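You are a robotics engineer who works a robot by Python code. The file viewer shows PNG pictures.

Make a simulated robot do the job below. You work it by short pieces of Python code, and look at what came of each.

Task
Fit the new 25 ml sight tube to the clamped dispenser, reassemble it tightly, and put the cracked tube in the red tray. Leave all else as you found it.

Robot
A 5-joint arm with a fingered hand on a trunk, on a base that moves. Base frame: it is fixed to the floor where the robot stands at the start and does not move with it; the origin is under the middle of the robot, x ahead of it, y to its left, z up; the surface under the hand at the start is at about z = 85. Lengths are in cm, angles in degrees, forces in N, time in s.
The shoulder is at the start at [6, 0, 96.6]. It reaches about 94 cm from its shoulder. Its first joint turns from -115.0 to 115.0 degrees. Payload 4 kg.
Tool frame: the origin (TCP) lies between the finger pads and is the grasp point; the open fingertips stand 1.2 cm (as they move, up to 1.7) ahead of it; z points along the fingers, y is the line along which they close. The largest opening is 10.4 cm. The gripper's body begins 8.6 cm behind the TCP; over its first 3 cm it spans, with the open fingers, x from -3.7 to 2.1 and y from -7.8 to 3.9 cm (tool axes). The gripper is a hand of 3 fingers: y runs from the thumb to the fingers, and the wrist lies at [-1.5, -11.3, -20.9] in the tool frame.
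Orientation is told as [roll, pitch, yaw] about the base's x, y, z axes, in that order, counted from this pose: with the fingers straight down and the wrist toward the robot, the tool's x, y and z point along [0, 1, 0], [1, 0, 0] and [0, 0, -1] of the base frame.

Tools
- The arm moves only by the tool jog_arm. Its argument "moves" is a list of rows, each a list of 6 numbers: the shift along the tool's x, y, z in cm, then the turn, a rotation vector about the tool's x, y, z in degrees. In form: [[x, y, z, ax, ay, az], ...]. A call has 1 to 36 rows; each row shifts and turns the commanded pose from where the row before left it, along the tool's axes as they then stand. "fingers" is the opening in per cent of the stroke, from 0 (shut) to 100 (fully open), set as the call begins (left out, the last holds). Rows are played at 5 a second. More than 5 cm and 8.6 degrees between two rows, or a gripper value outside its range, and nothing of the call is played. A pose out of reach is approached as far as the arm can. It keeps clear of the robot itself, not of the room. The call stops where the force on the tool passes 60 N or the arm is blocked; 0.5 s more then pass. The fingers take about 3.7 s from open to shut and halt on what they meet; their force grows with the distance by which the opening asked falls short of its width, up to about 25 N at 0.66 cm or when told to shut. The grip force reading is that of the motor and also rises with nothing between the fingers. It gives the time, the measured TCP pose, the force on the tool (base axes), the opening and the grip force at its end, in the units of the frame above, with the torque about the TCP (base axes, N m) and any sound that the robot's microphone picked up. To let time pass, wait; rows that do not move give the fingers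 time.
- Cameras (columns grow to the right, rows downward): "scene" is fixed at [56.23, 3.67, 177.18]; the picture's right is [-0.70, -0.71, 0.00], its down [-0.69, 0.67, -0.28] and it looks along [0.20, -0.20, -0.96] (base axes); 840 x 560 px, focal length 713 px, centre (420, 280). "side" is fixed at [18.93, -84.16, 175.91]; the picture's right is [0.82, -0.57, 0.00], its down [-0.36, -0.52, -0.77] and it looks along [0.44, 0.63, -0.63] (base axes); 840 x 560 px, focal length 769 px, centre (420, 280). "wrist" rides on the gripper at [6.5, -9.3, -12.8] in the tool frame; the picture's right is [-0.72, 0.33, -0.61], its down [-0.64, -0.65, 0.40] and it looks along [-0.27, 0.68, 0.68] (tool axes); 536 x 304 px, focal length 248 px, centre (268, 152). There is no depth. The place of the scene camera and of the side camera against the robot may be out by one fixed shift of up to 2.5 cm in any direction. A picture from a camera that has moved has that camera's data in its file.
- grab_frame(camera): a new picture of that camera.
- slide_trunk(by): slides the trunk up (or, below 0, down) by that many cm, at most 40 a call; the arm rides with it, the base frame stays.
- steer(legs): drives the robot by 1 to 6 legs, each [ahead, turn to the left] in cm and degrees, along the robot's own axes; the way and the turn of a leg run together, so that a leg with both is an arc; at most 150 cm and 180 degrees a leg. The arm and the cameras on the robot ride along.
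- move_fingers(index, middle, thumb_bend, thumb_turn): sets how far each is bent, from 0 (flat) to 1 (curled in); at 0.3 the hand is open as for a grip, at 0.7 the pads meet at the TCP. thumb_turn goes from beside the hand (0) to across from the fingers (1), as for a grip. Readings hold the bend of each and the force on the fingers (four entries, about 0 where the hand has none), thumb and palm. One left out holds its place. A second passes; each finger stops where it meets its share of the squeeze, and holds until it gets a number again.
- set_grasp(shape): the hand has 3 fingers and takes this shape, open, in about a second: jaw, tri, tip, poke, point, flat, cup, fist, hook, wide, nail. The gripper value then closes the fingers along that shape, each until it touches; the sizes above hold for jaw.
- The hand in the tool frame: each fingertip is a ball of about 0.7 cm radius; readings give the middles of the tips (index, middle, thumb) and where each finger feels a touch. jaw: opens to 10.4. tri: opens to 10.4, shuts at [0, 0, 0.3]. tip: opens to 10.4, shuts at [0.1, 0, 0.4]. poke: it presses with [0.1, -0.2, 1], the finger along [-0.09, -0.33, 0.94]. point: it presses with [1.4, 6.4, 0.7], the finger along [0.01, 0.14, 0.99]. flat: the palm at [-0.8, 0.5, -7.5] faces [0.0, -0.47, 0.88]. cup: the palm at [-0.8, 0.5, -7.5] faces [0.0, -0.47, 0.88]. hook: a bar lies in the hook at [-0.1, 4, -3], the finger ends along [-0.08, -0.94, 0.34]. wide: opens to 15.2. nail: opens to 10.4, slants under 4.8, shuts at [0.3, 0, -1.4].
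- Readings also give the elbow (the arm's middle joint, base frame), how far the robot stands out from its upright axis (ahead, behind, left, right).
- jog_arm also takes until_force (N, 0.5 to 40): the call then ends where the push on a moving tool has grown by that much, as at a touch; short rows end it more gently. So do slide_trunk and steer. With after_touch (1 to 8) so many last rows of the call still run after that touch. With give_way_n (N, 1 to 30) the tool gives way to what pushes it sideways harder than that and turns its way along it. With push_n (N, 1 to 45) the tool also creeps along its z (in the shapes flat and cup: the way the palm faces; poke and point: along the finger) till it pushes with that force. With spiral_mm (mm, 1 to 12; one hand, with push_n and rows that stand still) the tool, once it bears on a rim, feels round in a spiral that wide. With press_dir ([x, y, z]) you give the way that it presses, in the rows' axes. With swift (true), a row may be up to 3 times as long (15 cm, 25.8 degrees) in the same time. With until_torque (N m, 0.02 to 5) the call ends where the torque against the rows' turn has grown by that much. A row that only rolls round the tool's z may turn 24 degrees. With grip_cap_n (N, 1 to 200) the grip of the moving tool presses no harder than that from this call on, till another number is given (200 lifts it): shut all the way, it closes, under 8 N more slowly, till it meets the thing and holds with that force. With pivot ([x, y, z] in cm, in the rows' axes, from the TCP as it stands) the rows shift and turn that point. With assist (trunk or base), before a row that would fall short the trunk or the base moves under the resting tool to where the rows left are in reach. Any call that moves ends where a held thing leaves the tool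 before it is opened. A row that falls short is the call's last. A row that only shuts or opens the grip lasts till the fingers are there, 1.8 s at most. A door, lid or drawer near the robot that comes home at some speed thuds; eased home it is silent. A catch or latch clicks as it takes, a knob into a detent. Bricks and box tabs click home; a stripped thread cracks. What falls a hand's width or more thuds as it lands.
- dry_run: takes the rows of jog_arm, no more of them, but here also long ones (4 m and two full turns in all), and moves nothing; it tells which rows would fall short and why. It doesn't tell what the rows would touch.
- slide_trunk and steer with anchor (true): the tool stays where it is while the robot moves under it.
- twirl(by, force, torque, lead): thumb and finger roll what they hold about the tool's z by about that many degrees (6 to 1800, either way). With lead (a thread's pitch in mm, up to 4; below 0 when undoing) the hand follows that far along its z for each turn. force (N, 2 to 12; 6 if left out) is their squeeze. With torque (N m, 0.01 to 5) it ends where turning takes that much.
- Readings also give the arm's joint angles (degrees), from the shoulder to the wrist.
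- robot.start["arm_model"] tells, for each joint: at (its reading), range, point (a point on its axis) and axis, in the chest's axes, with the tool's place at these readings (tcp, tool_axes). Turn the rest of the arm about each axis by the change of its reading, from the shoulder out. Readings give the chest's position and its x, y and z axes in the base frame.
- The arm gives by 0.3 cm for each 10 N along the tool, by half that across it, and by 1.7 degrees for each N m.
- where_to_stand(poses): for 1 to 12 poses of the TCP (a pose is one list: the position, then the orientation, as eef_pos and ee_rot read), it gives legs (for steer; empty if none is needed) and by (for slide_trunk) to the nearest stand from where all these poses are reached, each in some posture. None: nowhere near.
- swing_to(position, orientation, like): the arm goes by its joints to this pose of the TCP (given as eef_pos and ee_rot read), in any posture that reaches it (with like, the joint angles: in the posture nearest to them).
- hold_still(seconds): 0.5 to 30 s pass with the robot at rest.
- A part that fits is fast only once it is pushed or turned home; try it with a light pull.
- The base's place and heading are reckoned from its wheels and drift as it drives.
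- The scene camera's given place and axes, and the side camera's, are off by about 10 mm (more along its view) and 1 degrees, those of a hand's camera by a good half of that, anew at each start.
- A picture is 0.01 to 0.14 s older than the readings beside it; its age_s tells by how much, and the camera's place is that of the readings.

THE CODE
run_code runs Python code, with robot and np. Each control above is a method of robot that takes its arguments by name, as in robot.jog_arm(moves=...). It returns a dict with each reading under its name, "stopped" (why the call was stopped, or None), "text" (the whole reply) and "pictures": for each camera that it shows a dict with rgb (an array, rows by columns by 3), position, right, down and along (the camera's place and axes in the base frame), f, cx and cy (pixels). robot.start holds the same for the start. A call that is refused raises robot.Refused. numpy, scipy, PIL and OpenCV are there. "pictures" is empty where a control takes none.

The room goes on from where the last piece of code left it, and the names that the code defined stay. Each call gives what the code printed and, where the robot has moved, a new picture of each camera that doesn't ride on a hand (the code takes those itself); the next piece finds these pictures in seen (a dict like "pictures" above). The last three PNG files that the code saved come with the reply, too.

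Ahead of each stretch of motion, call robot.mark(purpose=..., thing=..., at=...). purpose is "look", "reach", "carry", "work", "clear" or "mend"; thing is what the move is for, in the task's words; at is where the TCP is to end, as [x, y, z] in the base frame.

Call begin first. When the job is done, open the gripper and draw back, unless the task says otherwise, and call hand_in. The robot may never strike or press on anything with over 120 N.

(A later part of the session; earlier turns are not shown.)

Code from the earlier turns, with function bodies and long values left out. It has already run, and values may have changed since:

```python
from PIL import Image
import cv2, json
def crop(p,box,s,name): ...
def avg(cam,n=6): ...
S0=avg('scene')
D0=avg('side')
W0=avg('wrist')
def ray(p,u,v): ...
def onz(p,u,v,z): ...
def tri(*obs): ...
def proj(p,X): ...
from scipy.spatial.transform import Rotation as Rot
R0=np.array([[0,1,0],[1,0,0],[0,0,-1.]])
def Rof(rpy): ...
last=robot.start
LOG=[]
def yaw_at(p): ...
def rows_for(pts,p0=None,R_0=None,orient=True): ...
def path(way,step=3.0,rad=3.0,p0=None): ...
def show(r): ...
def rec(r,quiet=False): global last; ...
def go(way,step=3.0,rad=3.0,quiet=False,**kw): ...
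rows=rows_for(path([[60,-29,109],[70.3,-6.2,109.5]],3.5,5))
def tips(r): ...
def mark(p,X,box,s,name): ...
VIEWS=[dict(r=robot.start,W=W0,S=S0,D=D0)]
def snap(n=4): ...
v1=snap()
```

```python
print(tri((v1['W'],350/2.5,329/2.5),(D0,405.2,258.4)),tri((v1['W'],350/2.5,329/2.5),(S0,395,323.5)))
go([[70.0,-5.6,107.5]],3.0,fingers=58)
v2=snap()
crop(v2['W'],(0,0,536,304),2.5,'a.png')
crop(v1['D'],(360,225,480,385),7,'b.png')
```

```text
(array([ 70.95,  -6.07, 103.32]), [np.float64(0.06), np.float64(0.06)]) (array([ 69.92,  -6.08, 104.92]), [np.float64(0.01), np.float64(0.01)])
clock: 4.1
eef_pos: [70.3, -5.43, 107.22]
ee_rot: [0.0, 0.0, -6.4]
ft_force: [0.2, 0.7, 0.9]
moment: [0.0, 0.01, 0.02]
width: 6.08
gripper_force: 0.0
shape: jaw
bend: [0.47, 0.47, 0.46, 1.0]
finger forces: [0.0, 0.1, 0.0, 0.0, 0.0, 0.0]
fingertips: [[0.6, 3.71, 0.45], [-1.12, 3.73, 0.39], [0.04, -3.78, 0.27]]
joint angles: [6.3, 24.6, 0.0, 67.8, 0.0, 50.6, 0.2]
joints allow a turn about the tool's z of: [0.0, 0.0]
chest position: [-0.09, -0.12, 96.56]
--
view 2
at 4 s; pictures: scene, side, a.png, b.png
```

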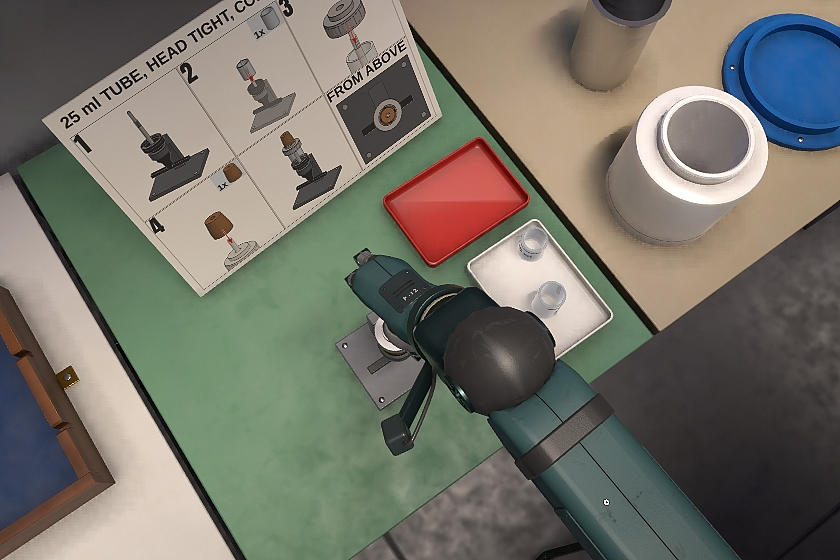

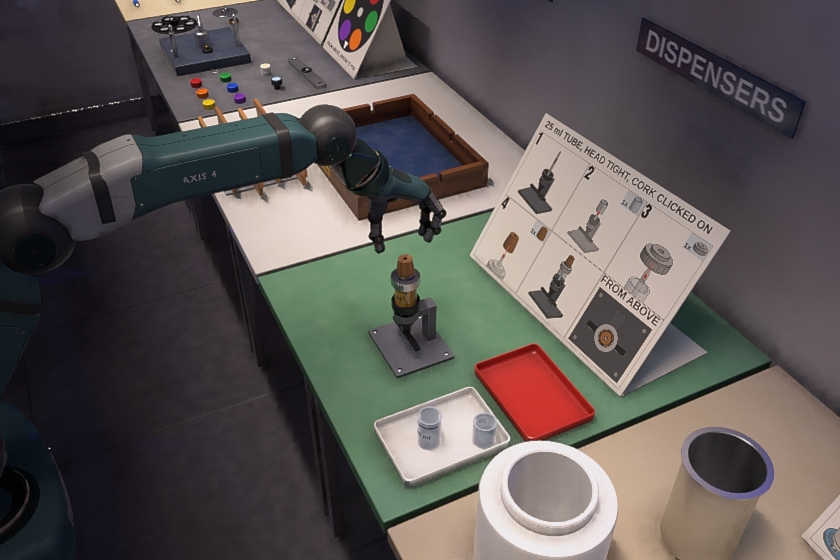

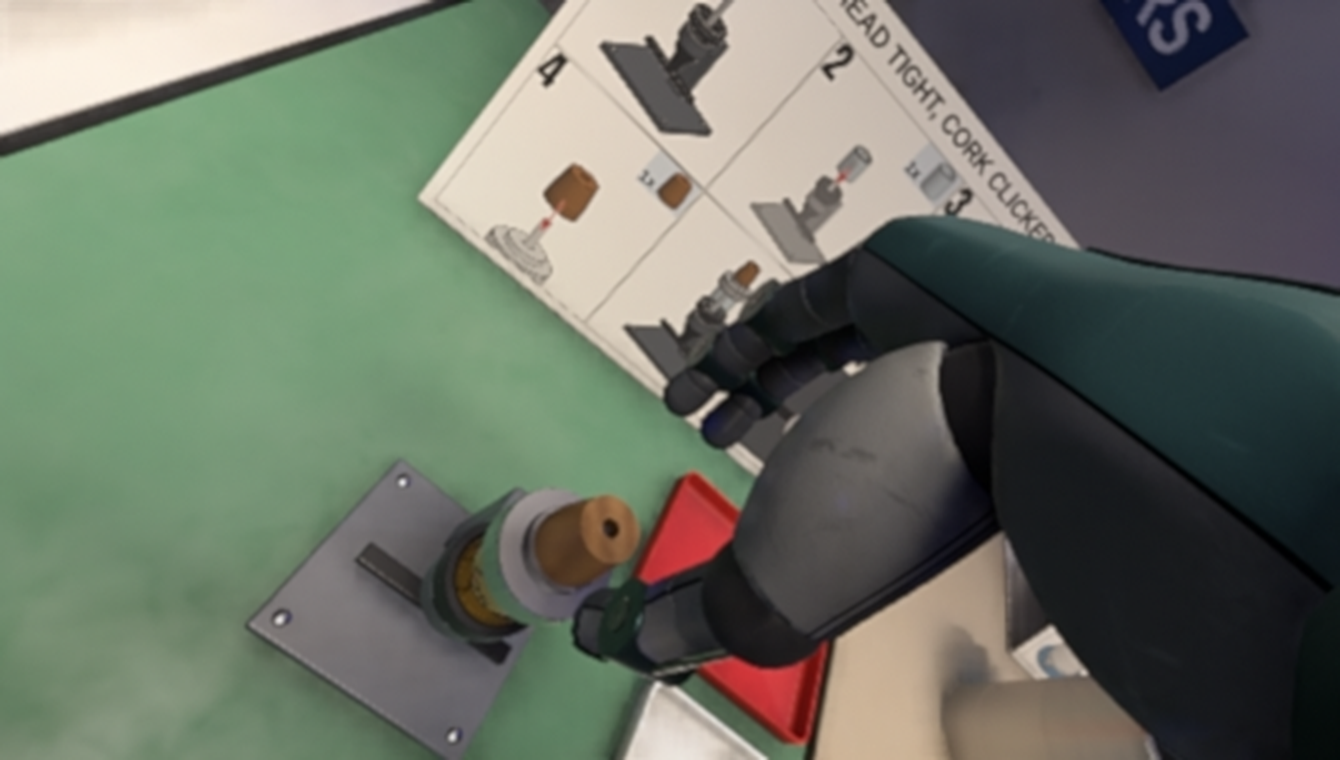

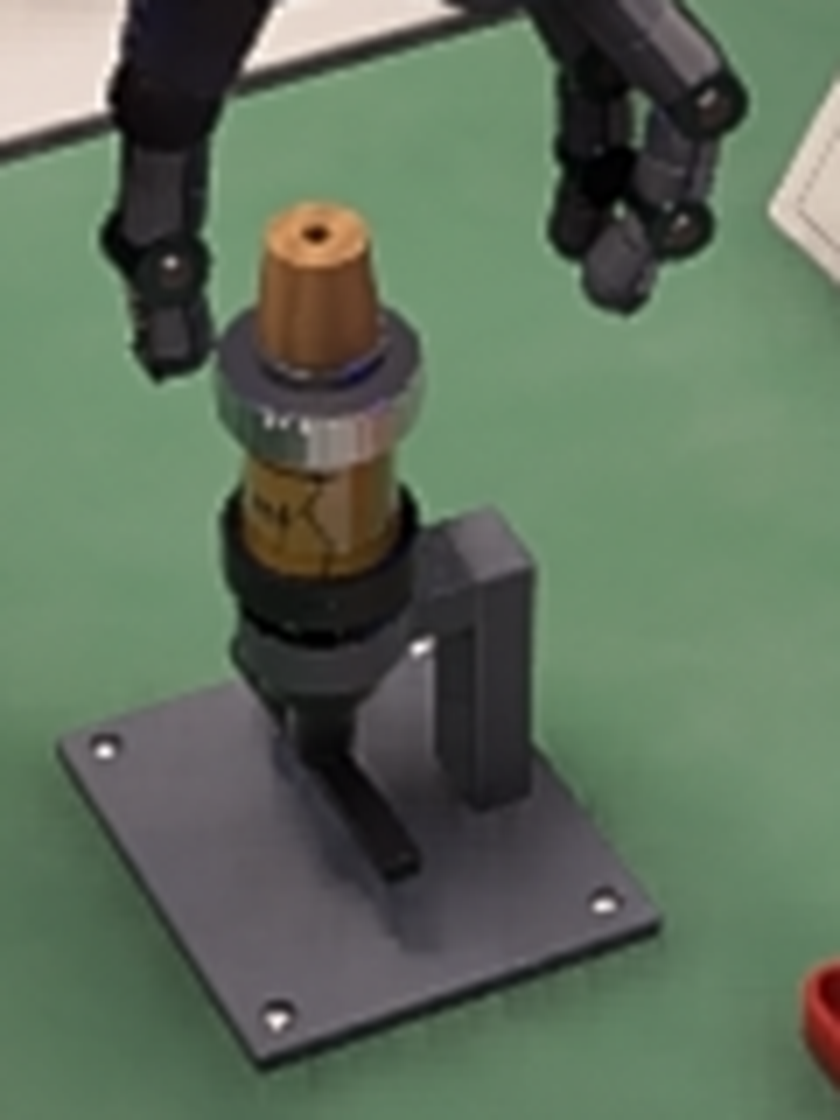

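```python
from scipy.optimize import least_squares
F={
'cork':[('S',395,323.5),('D',405.14,258.4),(1,350/2.5,329/2.5),(2,611/2.5,528/2.5)],
'A':[('S',320+247/4,200+799/4),('D',360+105/7,225+746/7),(1,96/2.5,493/2.5),(2,281/2.5,618/2.5)],
'B':[('S',320+504/4,200+621/4),('D',360+279/7,225+1014/7),(1,305/2.5,594/2.5),(2,454/2.5,735/2.5)],
'C':[('S',320+354/4,200+412/4),('D',360+604/7,225+901/7),(1,395/2.5,461/2.5)],
'Dd':[('S',320+99/4,200+583/4),(1,230/2.5,364/2.5),(2,403/2.5,481/2.5)],
'cbl':[('S',30+514/3,890/3),('D',460+39/4,100+622/4),(1,228/2.5,81/2.5),(2,418/2.5,197/2.5)],
'ctr':[('D',460+1082/4,100+521/4),(1,951/2.5,127/2.5)],
'ctl':[('S',30+35/3,360/3),('D',460+343/4,100+51/4)],
'cbr':[('S',30+1237/3,347/3),('D',460+643/4,100+1185/4),(0,359/2,64/2)],
'short':[('S',505+420/14,215+342/14),('D',405+79.9,395+26.9),(0,20+712/6,90+252/6)],
'tall':[('S',320+929/4,200+378/4),('D',405+24.7,395+21.0),(0,20+352/6,90+570/6)],
}
# fingertip observations: (view, cam, tip index, u, v)
FT=[(0,'W',0,180+408/4,80+245/4),(0,'W',1,180+461/4,80+296/4),(0,'W',2,180+192/4,80+828/4),
    (1,'W',0,689/2.5,384/2.5),(1,'W',1,726/2.5,415/2.5),(2,'W',0,683/2.5,396/2.5),(2,'W',1,720/2.5,428/2.5),
    (0,'D',1,380+975/8,360+560/8),(0,'D',2,380+188/8,360+500/8),(1,'D',1,360+617/7,225+278/7),(1,'D',2,360+171/7,225+338/7)]
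def adjF(p,d):
    R=Rot.from_rotvec(d[3:6],degrees=True).as_matrix();q=dict(p)
    q['position']=p['position']+d[:3]
    for k in('right','down','along'):q[k]=R@p[k]
    return q
def adjW(p,d):
    C=np.stack([p['right'],p['down'],p['along']],1);return adjF(p,np.r_[C@d[:3],C@d[3:6]])
KNOWN={}
def BA():
    global cS,cD,cW,PT
    names=list(F)
    def cam(c,x):
        if c=='S':return adjF(S0,x[0:6]+np.r_[x[18:21],0,0,0])
        if c=='D':return adjF(D0,x[6:12]+np.r_[x[18:21],0,0,0])
        return adjW(VIEWS[c]['W'],x[12:18]+x[21+6*c:27+6*c])
    n0=21+6*len(VIEWS)
    x0=np.r_[np.zeros(n0),np.concatenate([tri(*[(cam(c,np.zeros(n0)),u,v) for c,u,v in F[n]])[0] for n in names])]
    def res(x,v=False):
        r=[x[0:3]/1.,x[3:6]/.8,x[6:9]/1.,x[9:12]/.8,x[12:15]/.5,x[15:18]/.5,x[18:21]/1.3,(x[21:n0].reshape(-1,6)/[.05,.05,.05,.1,.1,.1]).ravel()]
        for i,n in enumerate(names):
            X=x[n0+3*i:n0+3*i+3]
            for c,u,w in F[n]:
                e=proj(cam(c,x),X)-[u,w];r.append(e/0.5)
                if v and np.abs(e).max()>0.7:print(n,c,e.round(1))
            if n in KNOWN: r.append((X-KNOWN[n][0])/KNOWN[n][1])
        for vi,c,t,u,w in FT:
            e=proj(adjW(VIEWS[vi]['W'],x[12:18]) if c=='W' else cam(c,x),tips(VIEWS[vi]['r'])[t])-[u,w];r.append(e/(2. if t==2 else 1.))
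            if v:print('tip',vi,c,t,e.round(1))
        zs=np.array([x[n0+3*names.index(n)+2] for n in('A','B','C','Dd')]);r.append((zs-zs.mean())/0.03)
        return np.concatenate(r)
    s=least_squares(res,x0,loss='soft_l1');x=s.x;res(x,True)
    sd=np.sqrt(np.diag(np.linalg.inv(s.jac.T@s.jac)))
    cS=x[0:6]+np.r_[x[18:21],0,0,0];cD=x[6:12]+np.r_[x[18:21],0,0,0];cW=x[12:18]
    print(cS.round(2),cD.round(2),cW.round(2))
    PT={n:x[n0+3*i:n0+3*i+3] for i,n in enumerate(names)}
    for i,n in enumerate(names):print(n,PT[n].round(2),sd[n0+3*i:n0+3*i+3].round(2))
BA()
```

```text
tip 0 W 0 [-0.9 -1.3]
tip 0 W 1 [-0.1 -0.5]
tip 0 W 2 [-1.4 -2.1]
tip 1 W 0 [0.9 0.9]
tip 1 W 1 [0.2 1.6]
tip 2 W 0 [-0.1  0.2]
tip 2 W 1 [0.7 0.2]
tip 0 D 1 [ 0.1 -0.3]
tip 0 D 2 [1.4 0.4]
tip 1 D 1 [-0.9  0. ]
tip 1 D 2 [0.5 0.2]
[ 0.61  0.77 -0.76 -0.39  0.24  0.23] [ 0.26  1.48 -1.42  0.27 -0.13  0.02] [-0.2   0.04 -0.34 -0.09  0.23  0.07]
cork [ 70.35  -5.82 103.88] [0.11 0.08 0.13]
A [67.68 -0.34 86.09] [0.15 0.13 0.17]
B [ 66.09 -10.15  86.08] [0.14 0.12 0.17]
C [ 74.38 -11.49  86.08] [0.17 0.13 0.17]
Dd [75.97 -1.69 86.08] [0.18 0.14 0.17]
cbl [93.94  7.45 85.9 ] [0.29 0.2  0.29]
ctr [105.95 -35.23 111.59] [0.24 0.2  0.24]
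ctl [108.93   6.43 111.7 ] [0.31 0.2  0.3 ]
cbr [ 91.03 -34.18  85.71] [0.21 0.19 0.23]
short [ 68.48 -28.53  89.54] [0.12 0.11 0.16]
tall [ 61.8 -24.2  91.1] [0.11 0.1  0.16]
at 4 s; pictures: none, as the robot has not moved
```

```python
def circ(c,r,n=72):
    a=np.linspace(0,2*np.pi,n);return np.array(c,float)+np.stack([r*np.cos(a),r*np.sin(a),0*a],1)
def over(p,circs,box,s,name,pts=(),gam=0.7):
    box=tuple(int(b) for b in box)
    im=np.array(Image.fromarray(p['rgb']).crop(box).resize((int((box[2]-box[0])*s),int((box[3]-box[1])*s)),Image.BICUBIC))
    im=(255*(im/255.)**gam).astype(np.uint8)
    cols=[(255,0,0),(0,255,255),(255,255,0),(255,0,255),(0,255,0),(0,0,255),(255,255,255)]
    for i,(c,r) in enumerate(circs):
        for u,v in proj(p,circ(c,r)): cv2.circle(im,(int((u-box[0])*s),int((v-box[1])*s)),1,cols[i%7],-1)
    for X in pts:
        u,v=proj(p,X);cv2.circle(im,(int((u-box[0])*s),int((v-box[1])*s)),3,(255,0,0),-1)
    Image.fromarray(im).save(name)
AX=np.array([70.35,-5.82])
prof=[(103.88,1.1),(100.9,1.3),(100.4,2.2),(99.0,2.2),(96.0,2.15),(95.0,1.65)]
cs=[((*AX,z),r) for z,r in prof]
over(adjF(v1['D'],cD),cs,(380,245,435,330),12,'a.png')
over(adjW(v2['W'],cW),cs,(160,180,270,270),10,'b.png')
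over(adjF(v1['D'],cD),[(PT['short'],1.65),((*PT['short'][:2],85.7),1.65),(PT['tall'],1.65),((*PT['tall'][:2],85.7),1.65)],(405,395,515,460),10,'c.png')
```

```text
at 4 s; pictures: a.png, b.png, c.png
```

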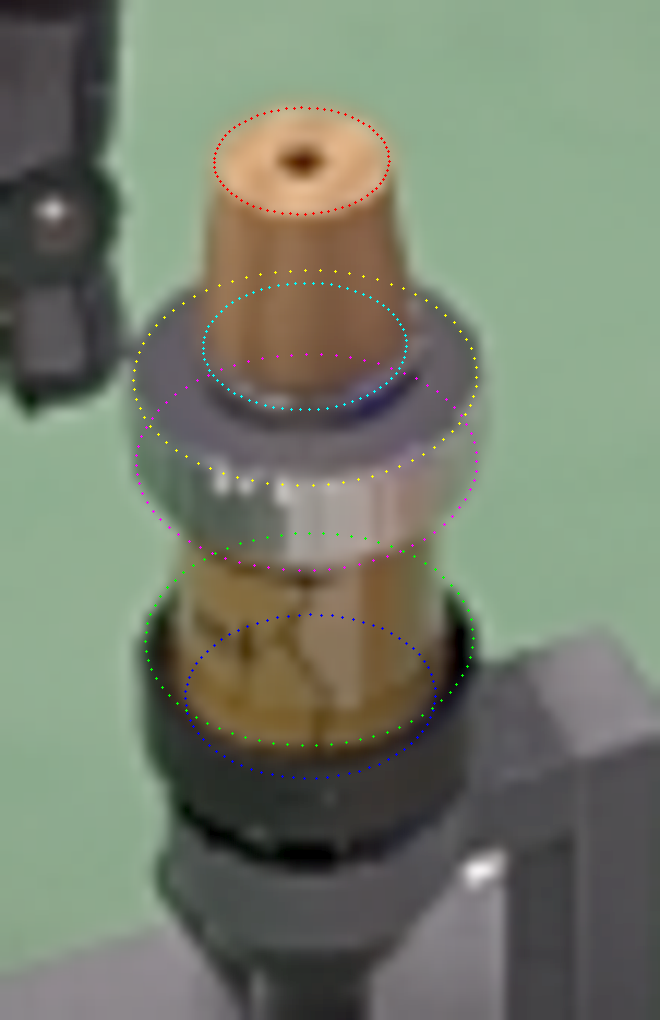

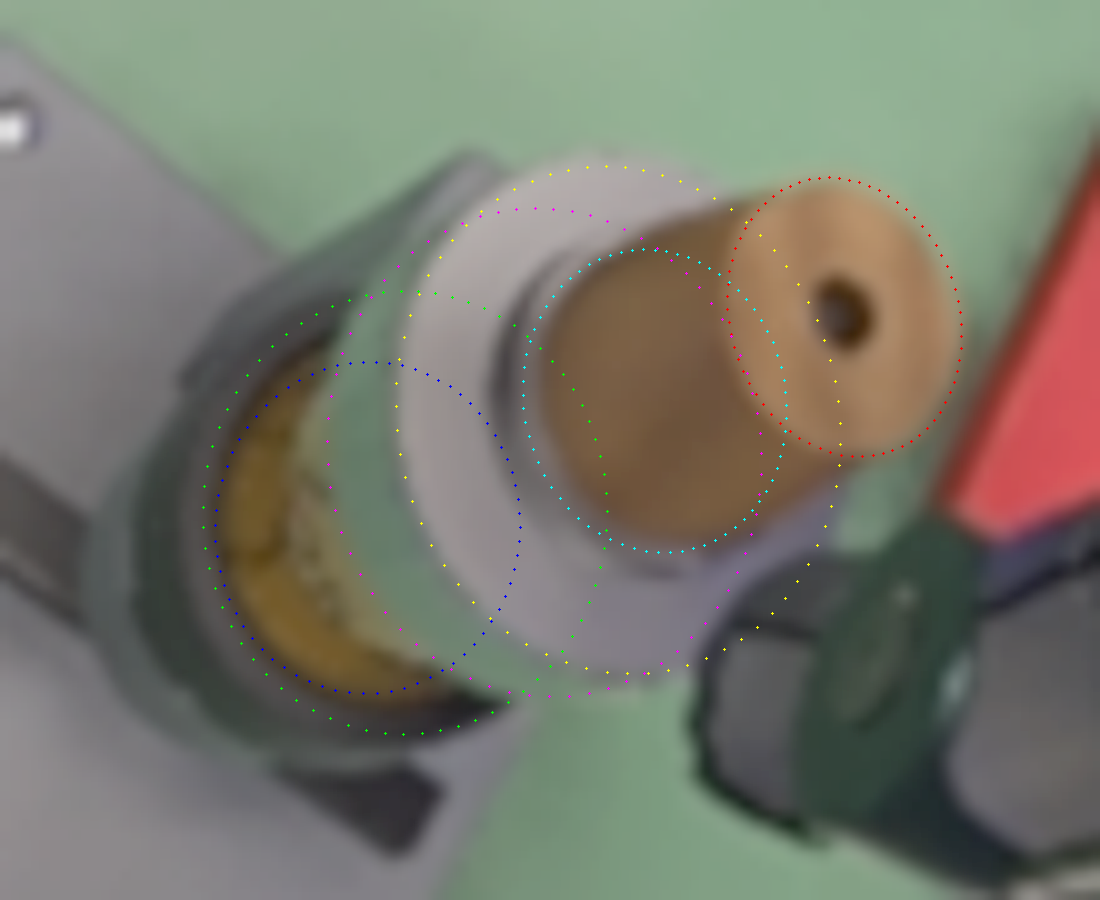

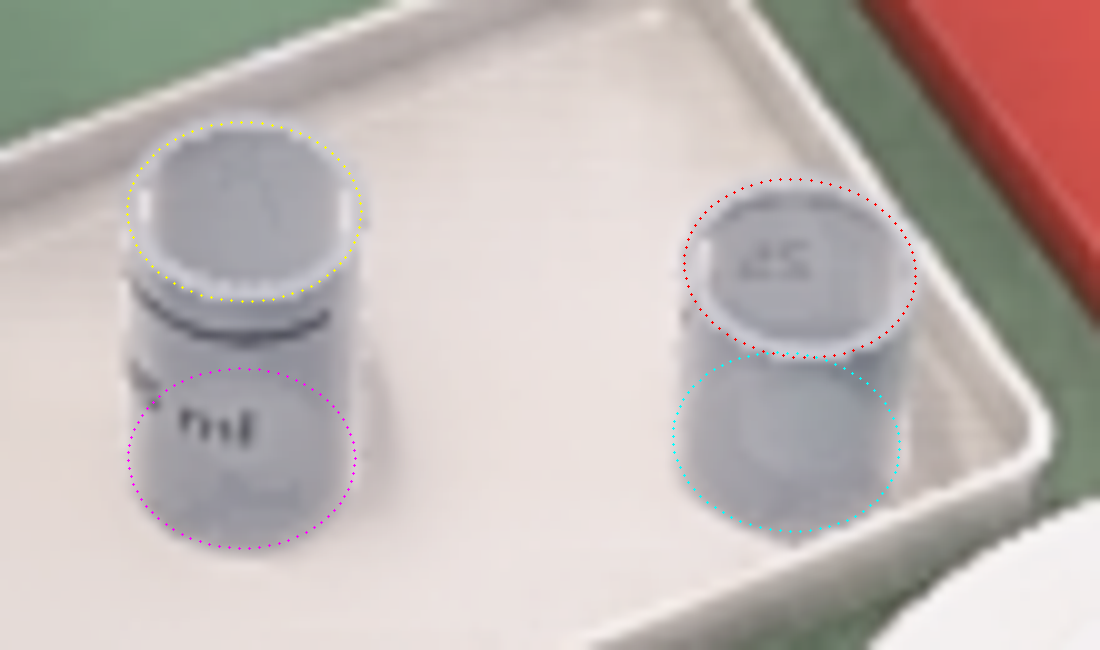

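```python
CMD=[np.array([70.25,-5.39,107.27]),Rof([0.05,-0.05,-6.25])]
def sync(): CMD[:]=[np.array(last['eef_pos'],float),Rof(last['ee_rot'])]
def jog(pts,still=0,quiet=False,orient=True,**kw):
    rows=rows_for(pts,CMD[0],CMD[1],orient)+[[0.]*6]*still
    r=rec(robot.jog_arm(moves=rows,**kw),quiet)
    if r['stopped'] or 'push_n' in kw or 'give_way_n' in kw: sync()
    elif len(pts): CMD[:]=[np.array(pts[-1],float),Rof([0,0,yaw_at(pts[-1])]) if orient else CMD[1]]
    return r
def go(way,step=3.0,rad=3.0,**kw): return jog(path(way,step,rad,CMD[0]),**kw)
robot.mark(purpose='reach',thing='cork',at=[70.37,-5.62,102.7])
go([[70.37,-5.62,102.7]],1.5,fingers=38)
v3=snap()
prof=[(103.88,1.1),(101.1,1.3),(100.55,2.3),(99.05,2.3),(95.9,2.2)]
cs=[((*AX,z),r) for z,r in prof]
over(adjF(v3['D'],cD),cs,(370,225,445,320),10,'a.png',tips(last))
over(adjW(v3['W'],cW),cs,(190,130,330,260),8,'b.png',tips(last))
```

```text
clock: 5.7
eef_pos: [70.21, -5.7, 102.63]
ee_rot: [-0.1, -0.1, -6.5]
ft_force: [-0.3, 1.0, -0.3]
moment: [0.04, 0.03, 0.0]
width: 3.68
gripper_force: 0.0
shape: jaw
bend: [0.55, 0.55, 0.56, 1.0]
finger forces: [0.1, 0.0, 0.0, 0.0, 0.1, 0.0]
fingertips: [[0.62, 2.6, 0.43], [-1.11, 2.62, 0.44], [0.0, -2.79, 0.28]]
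joint angles: [6.4, 24.6, 0.0, 75.1, 0.0, 43.2, 0.1]
joints allow a turn about the tool's z of: [0.0, 0.0]
chest position: [-0.09, -0.12, 96.56]
--
view 3
at 6 s; pictures: scene, side, a.png, b.png
```

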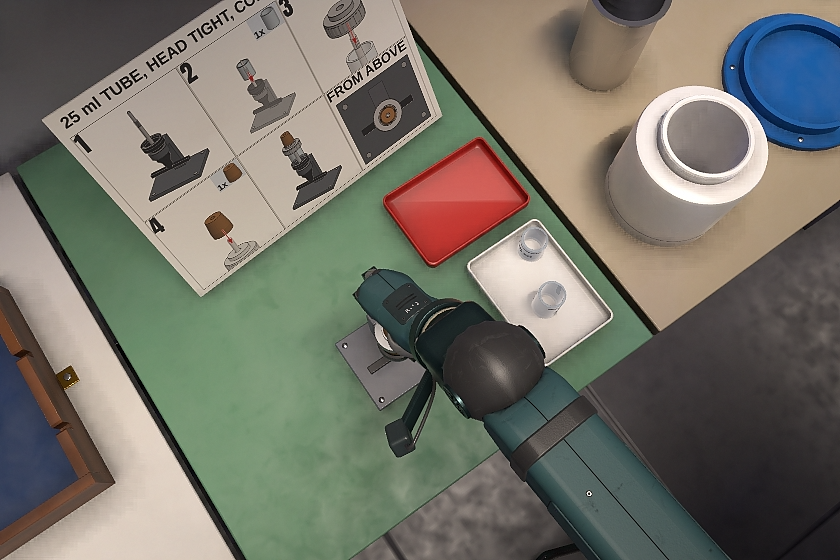

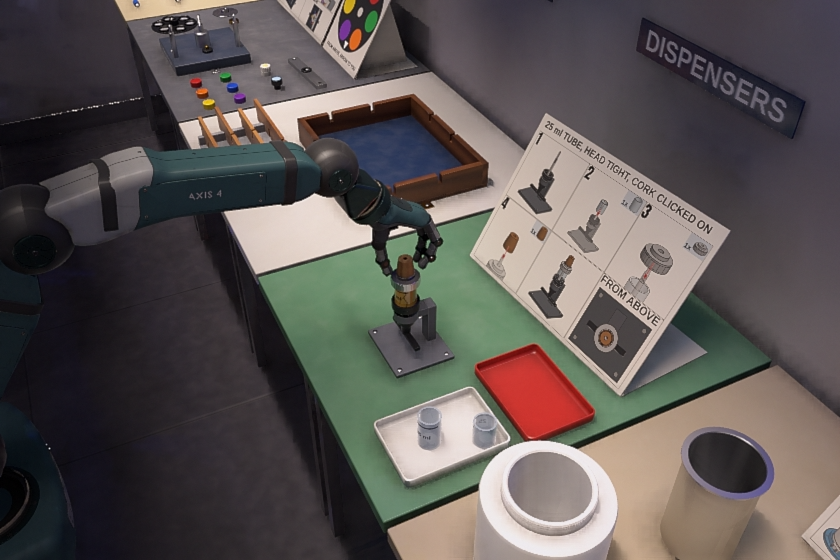

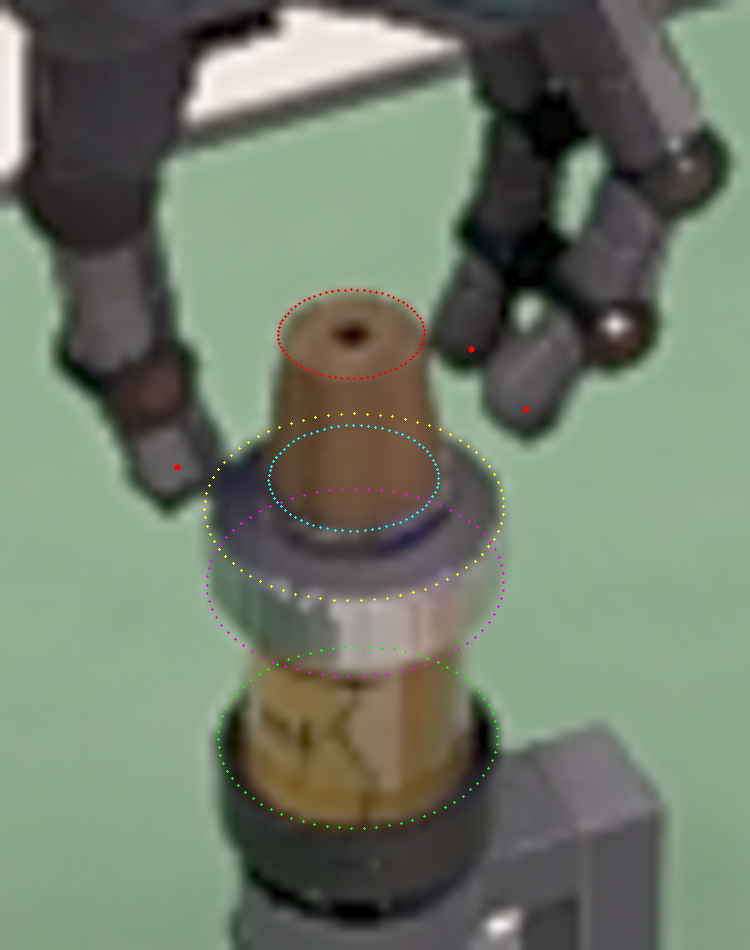

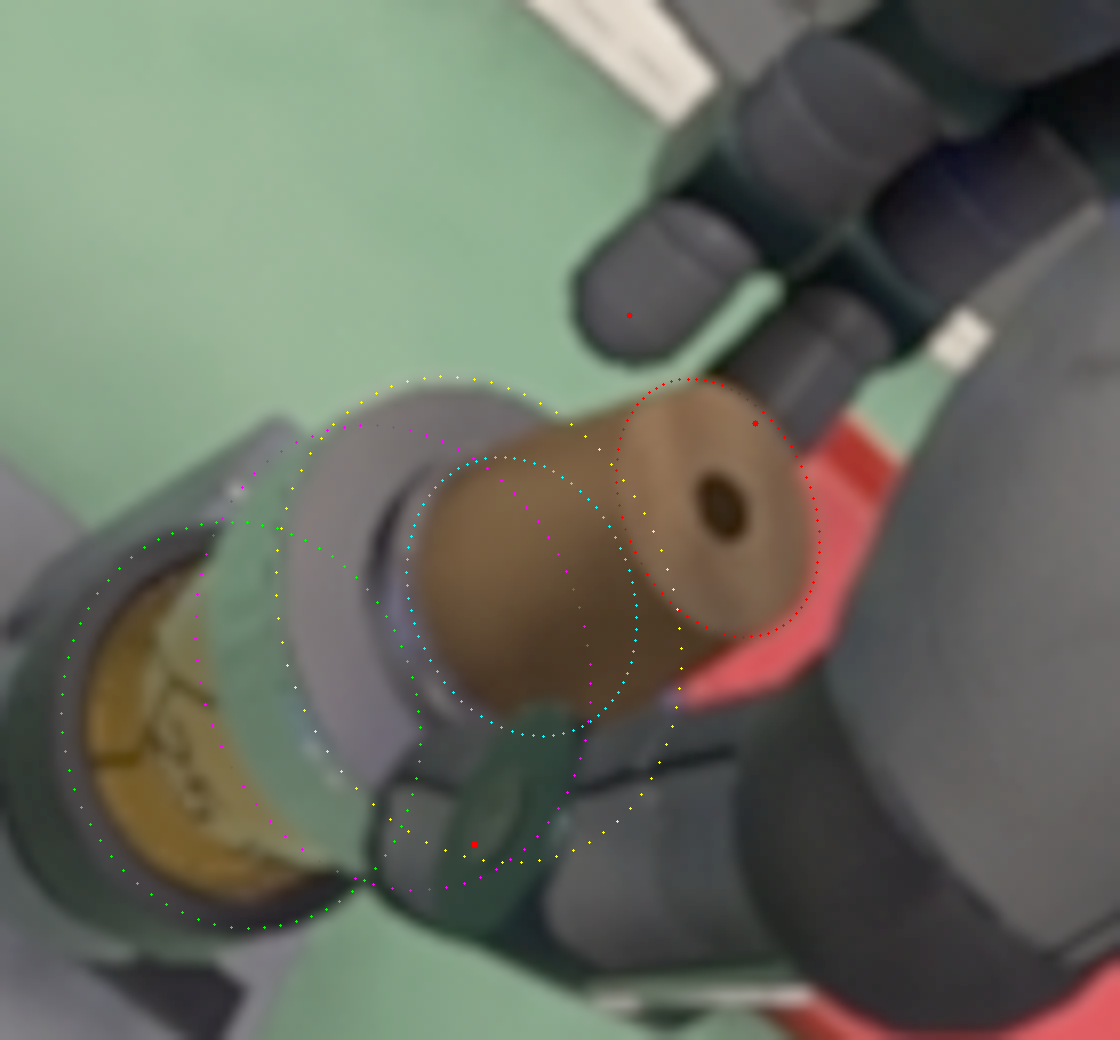

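```python
jog([],still=3,fingers=0)
v4=snap()
over(adjW(v4['W'],cW),cs,(190,130,330,260),8,'b.png',tips(last))
print(tips(last).round(2))
```

```text
clock: 7.6
eef_pos: [70.19, -5.69, 102.65]
ee_rot: [0.0, -0.1, -6.5]
ft_force: [-0.7, 2.0, 0.4]
mean force: [0.1, 0.73, 0.07]
moment: [0.01, 0.0, -0.04]
width: 1.73
gripper_force: 21.3
shape: jaw
bend: [0.64, 0.63, 0.64, 1.0]
finger forces: [10.4, 6.3, 0.0, 0.1, 17.0, 0.1]
fingertips: [[0.76, 1.56, 0.38], [-1.14, 1.77, 0.43], [0.16, -1.44, 0.35]]
touch: [[0.51, 1.14, 0.38], [-0.92, 1.12, 0.32], [-0.08, -0.96, 0.25]]
joint angles: [6.4, 24.6, 0.0, 75.2, 0.0, 43.2, 0.1]
joints allow a turn about the tool's z of: [0.0, 0.0]
chest position: [-0.09, -0.1, 96.56]
--
view 4
[[ 71.83  -5.11 102.27]
 [ 71.82  -7.02 102.22]
 [ 68.78  -5.37 102.3 ]]
at 8 s; pictures: scene, side, b.png
```

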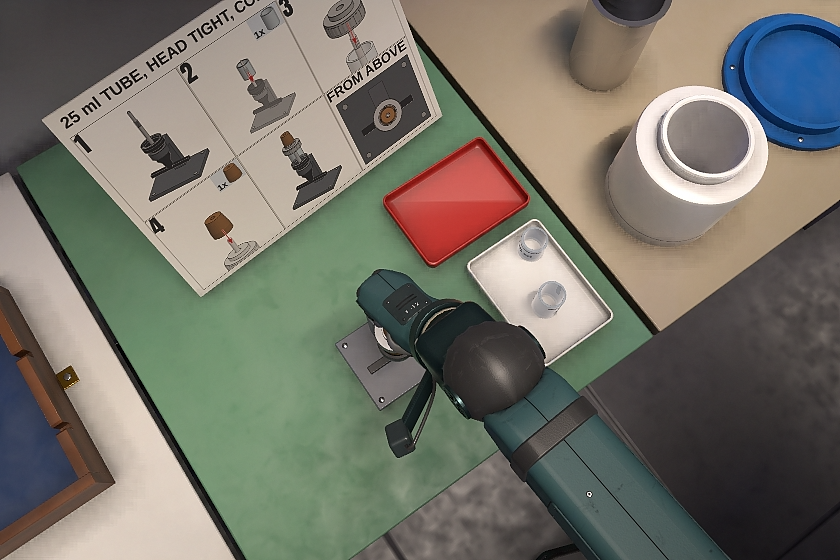

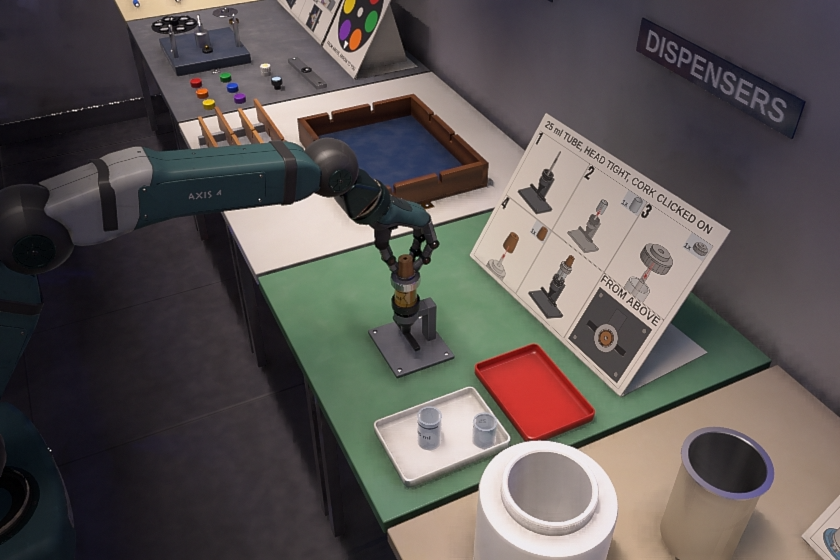

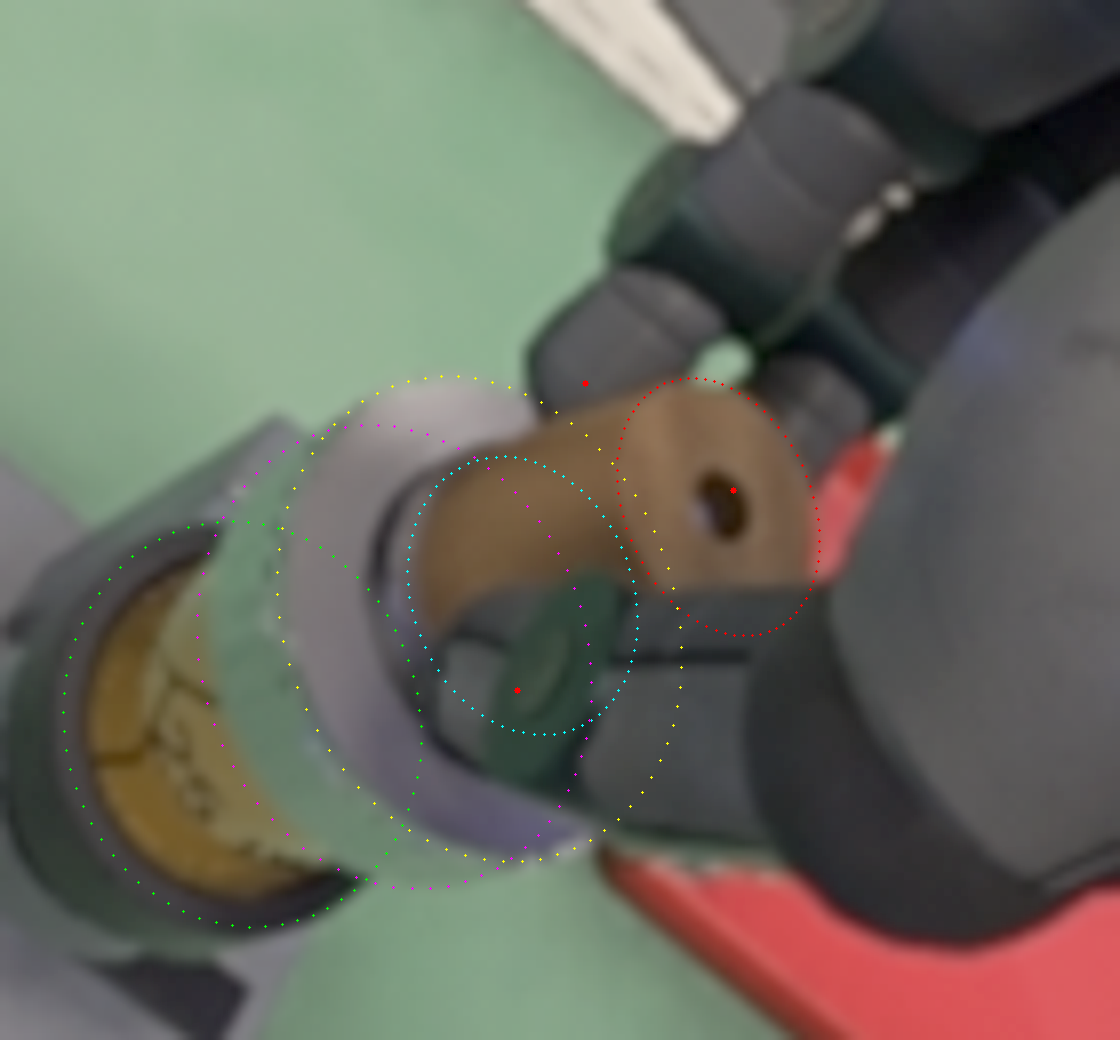

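```python
CORK_CMD=CMD[0].copy();CORK_READ=dict(last)
robot.mark(purpose='work',thing='cork',at=[70.37,-5.62,106.4])
jog([CORK_CMD+[0,0,h] for h in (0.2,0.45,0.7,0.95,1.2,1.5,1.9,2.4,3.0,3.7)])
v5=snap()
over(adjF(v5['D'],cD),cs[2:],(370,215,445,310),10,'a.png',tips(last))
over(adjW(v5['W'],cW),cs[2:],(180,140,320,270),8,'b.png',tips(last))
```

```text
clock: 10.1
eef_pos: [70.28, -5.77, 106.53]
ee_rot: [-0.1, -0.1, -6.5]
ft_force: [-0.4, 1.2, -0.2]
moment: [0.02, 0.02, 0.0]
width: 1.63
gripper_force: 25.6
shape: jaw
bend: [0.65, 0.62, 0.64, 1.0]
finger forces: [12.1, 9.9, 0.0, 0.1, 20.6, 0.1]
fingertips: [[0.84, 1.45, 0.26], [-1.1, 1.81, 0.44], [0.03, -1.41, 0.14]]
touch: [[0.58, 1.07, 0.37], [-0.86, 1.26, 0.4], [-0.19, -0.87, 0.32]]
joint angles: [6.4, 24.7, 0.0, 68.8, 0.0, 49.4, 0.0]
joints allow a turn about the tool's z of: [0.0, 0.0]
chest position: [-0.08, -0.11, 96.56]
heard: pop
--
view 5
at 10 s; pictures: scene, side, a.png, b.png
```

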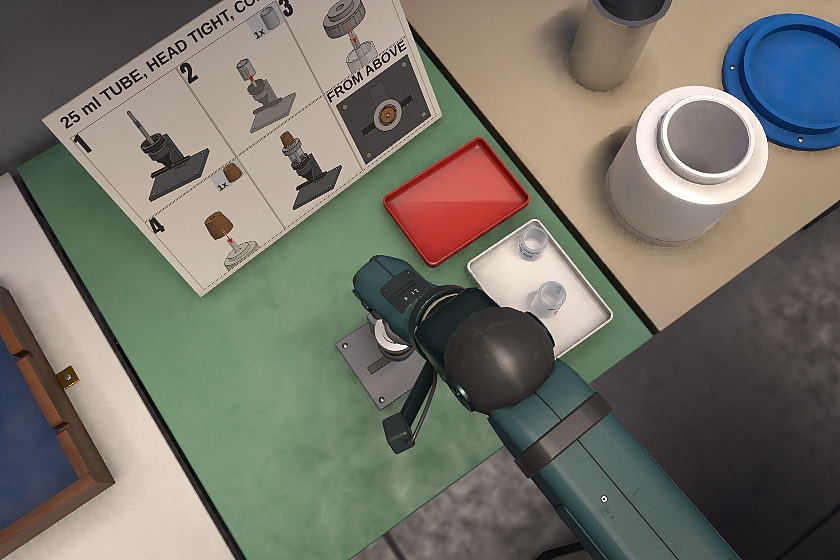

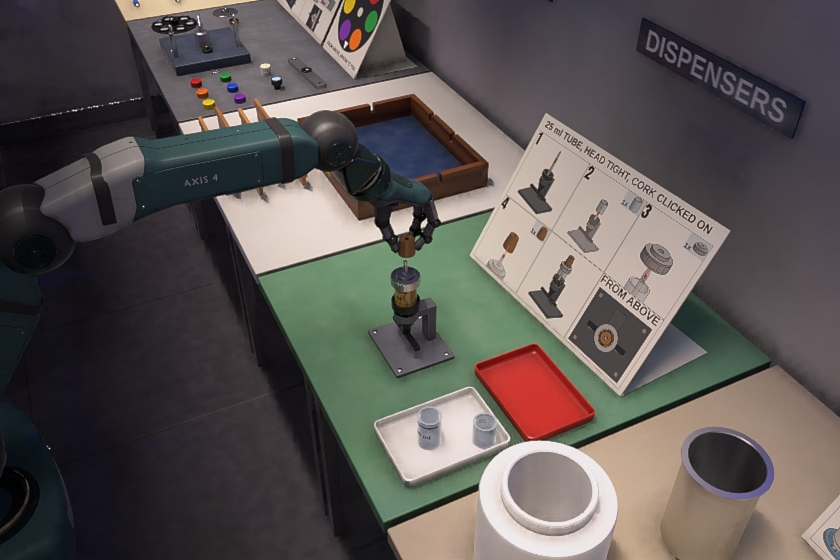

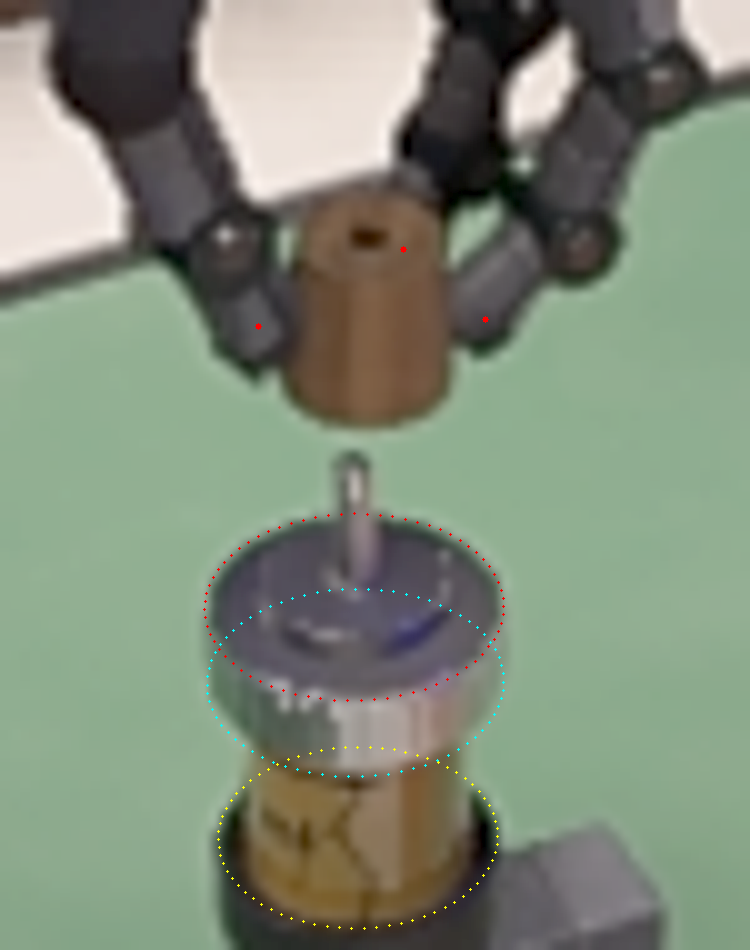

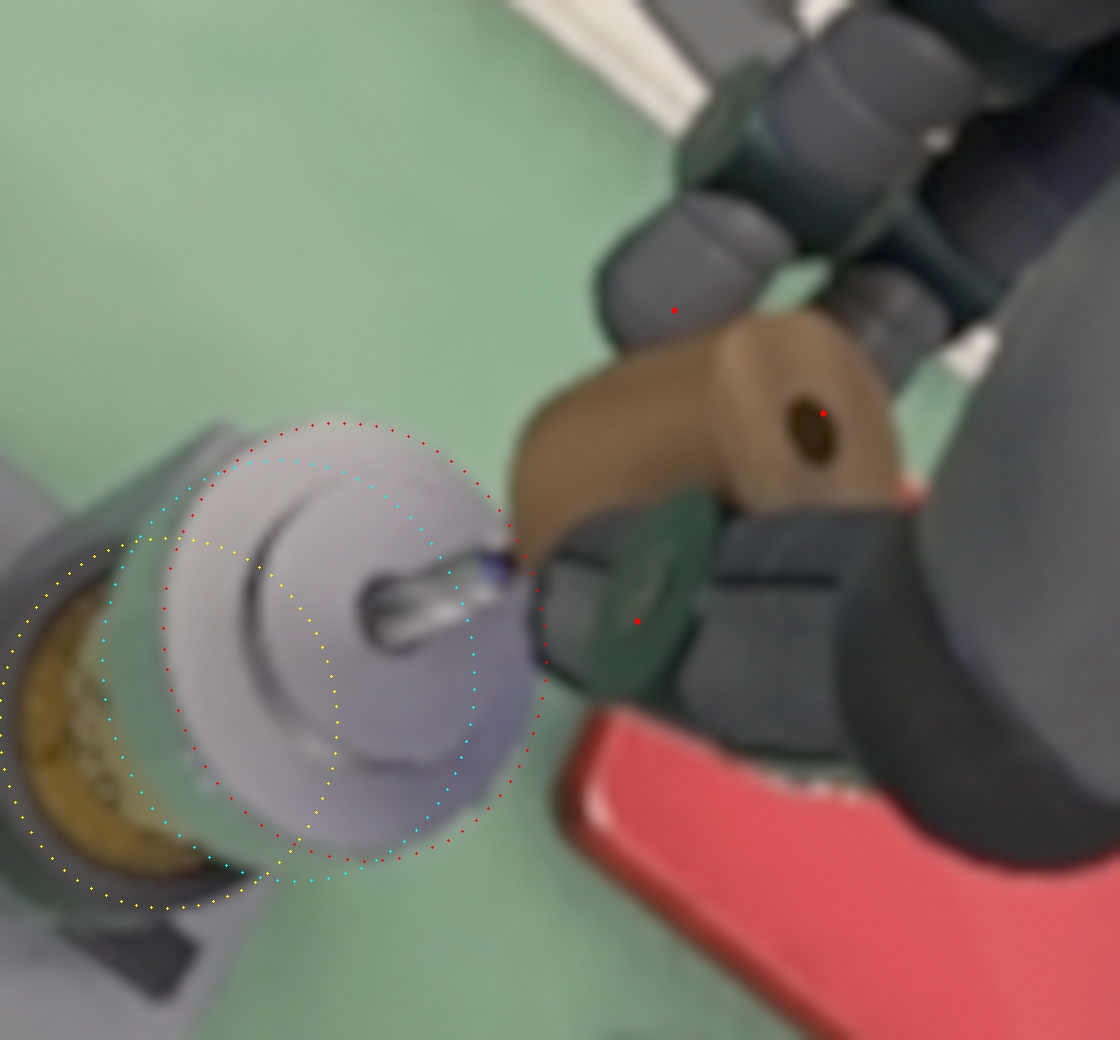

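```python
CP=np.array([69.5,13.5])
robot.mark(purpose='carry',thing='cork',at=[*CP,87.0])
go([[70.3,1,106.6],[69.6,13.0,97],[*CP,88.3]],3.5,5,quiet=True)
jog([[*CP,88.3-0.25*i] for i in range(1,10)],until_force=3)
v6=snap()
crop(v6['W'],(150,100,350,290),5,'b.png')
u,v=proj(adjF(D0,cD),last['eef_pos']);over(adjF(v6['D'],cD),[],(u-45,v-50,u+45,v+40),10,'a.png',tips(last))
```

```text
clock: 15.7
eef_pos: [69.38, 13.6, 86.23]
ee_rot: [0.0, -0.2, 10.7]
ft_force: [1.3, 0.6, 2.5]
moment: [0.05, -0.02, 0.0]
width: 0.0
gripper_force: 25.2
shape: jaw
bend: [0.7, 0.71, 0.7, 1.0]
finger forces: [0.0, 0.1, 0.0, 0.0, 0.1, 0.0]
fingertips: [[0.54, 0.61, 0.4], [-0.97, 0.26, 0.35], [-0.11, -0.23, 0.12]]
joint angles: [-10.7, 32.9, 0.0, 89.8, 0.0, 20.1, 0.1]
joints allow a turn about the tool's z of: [0.0, 0.0]
chest position: [-0.09, -0.1, 96.56]
--
view 6
at 16 s; pictures: scene, side, b.png, a.png
```

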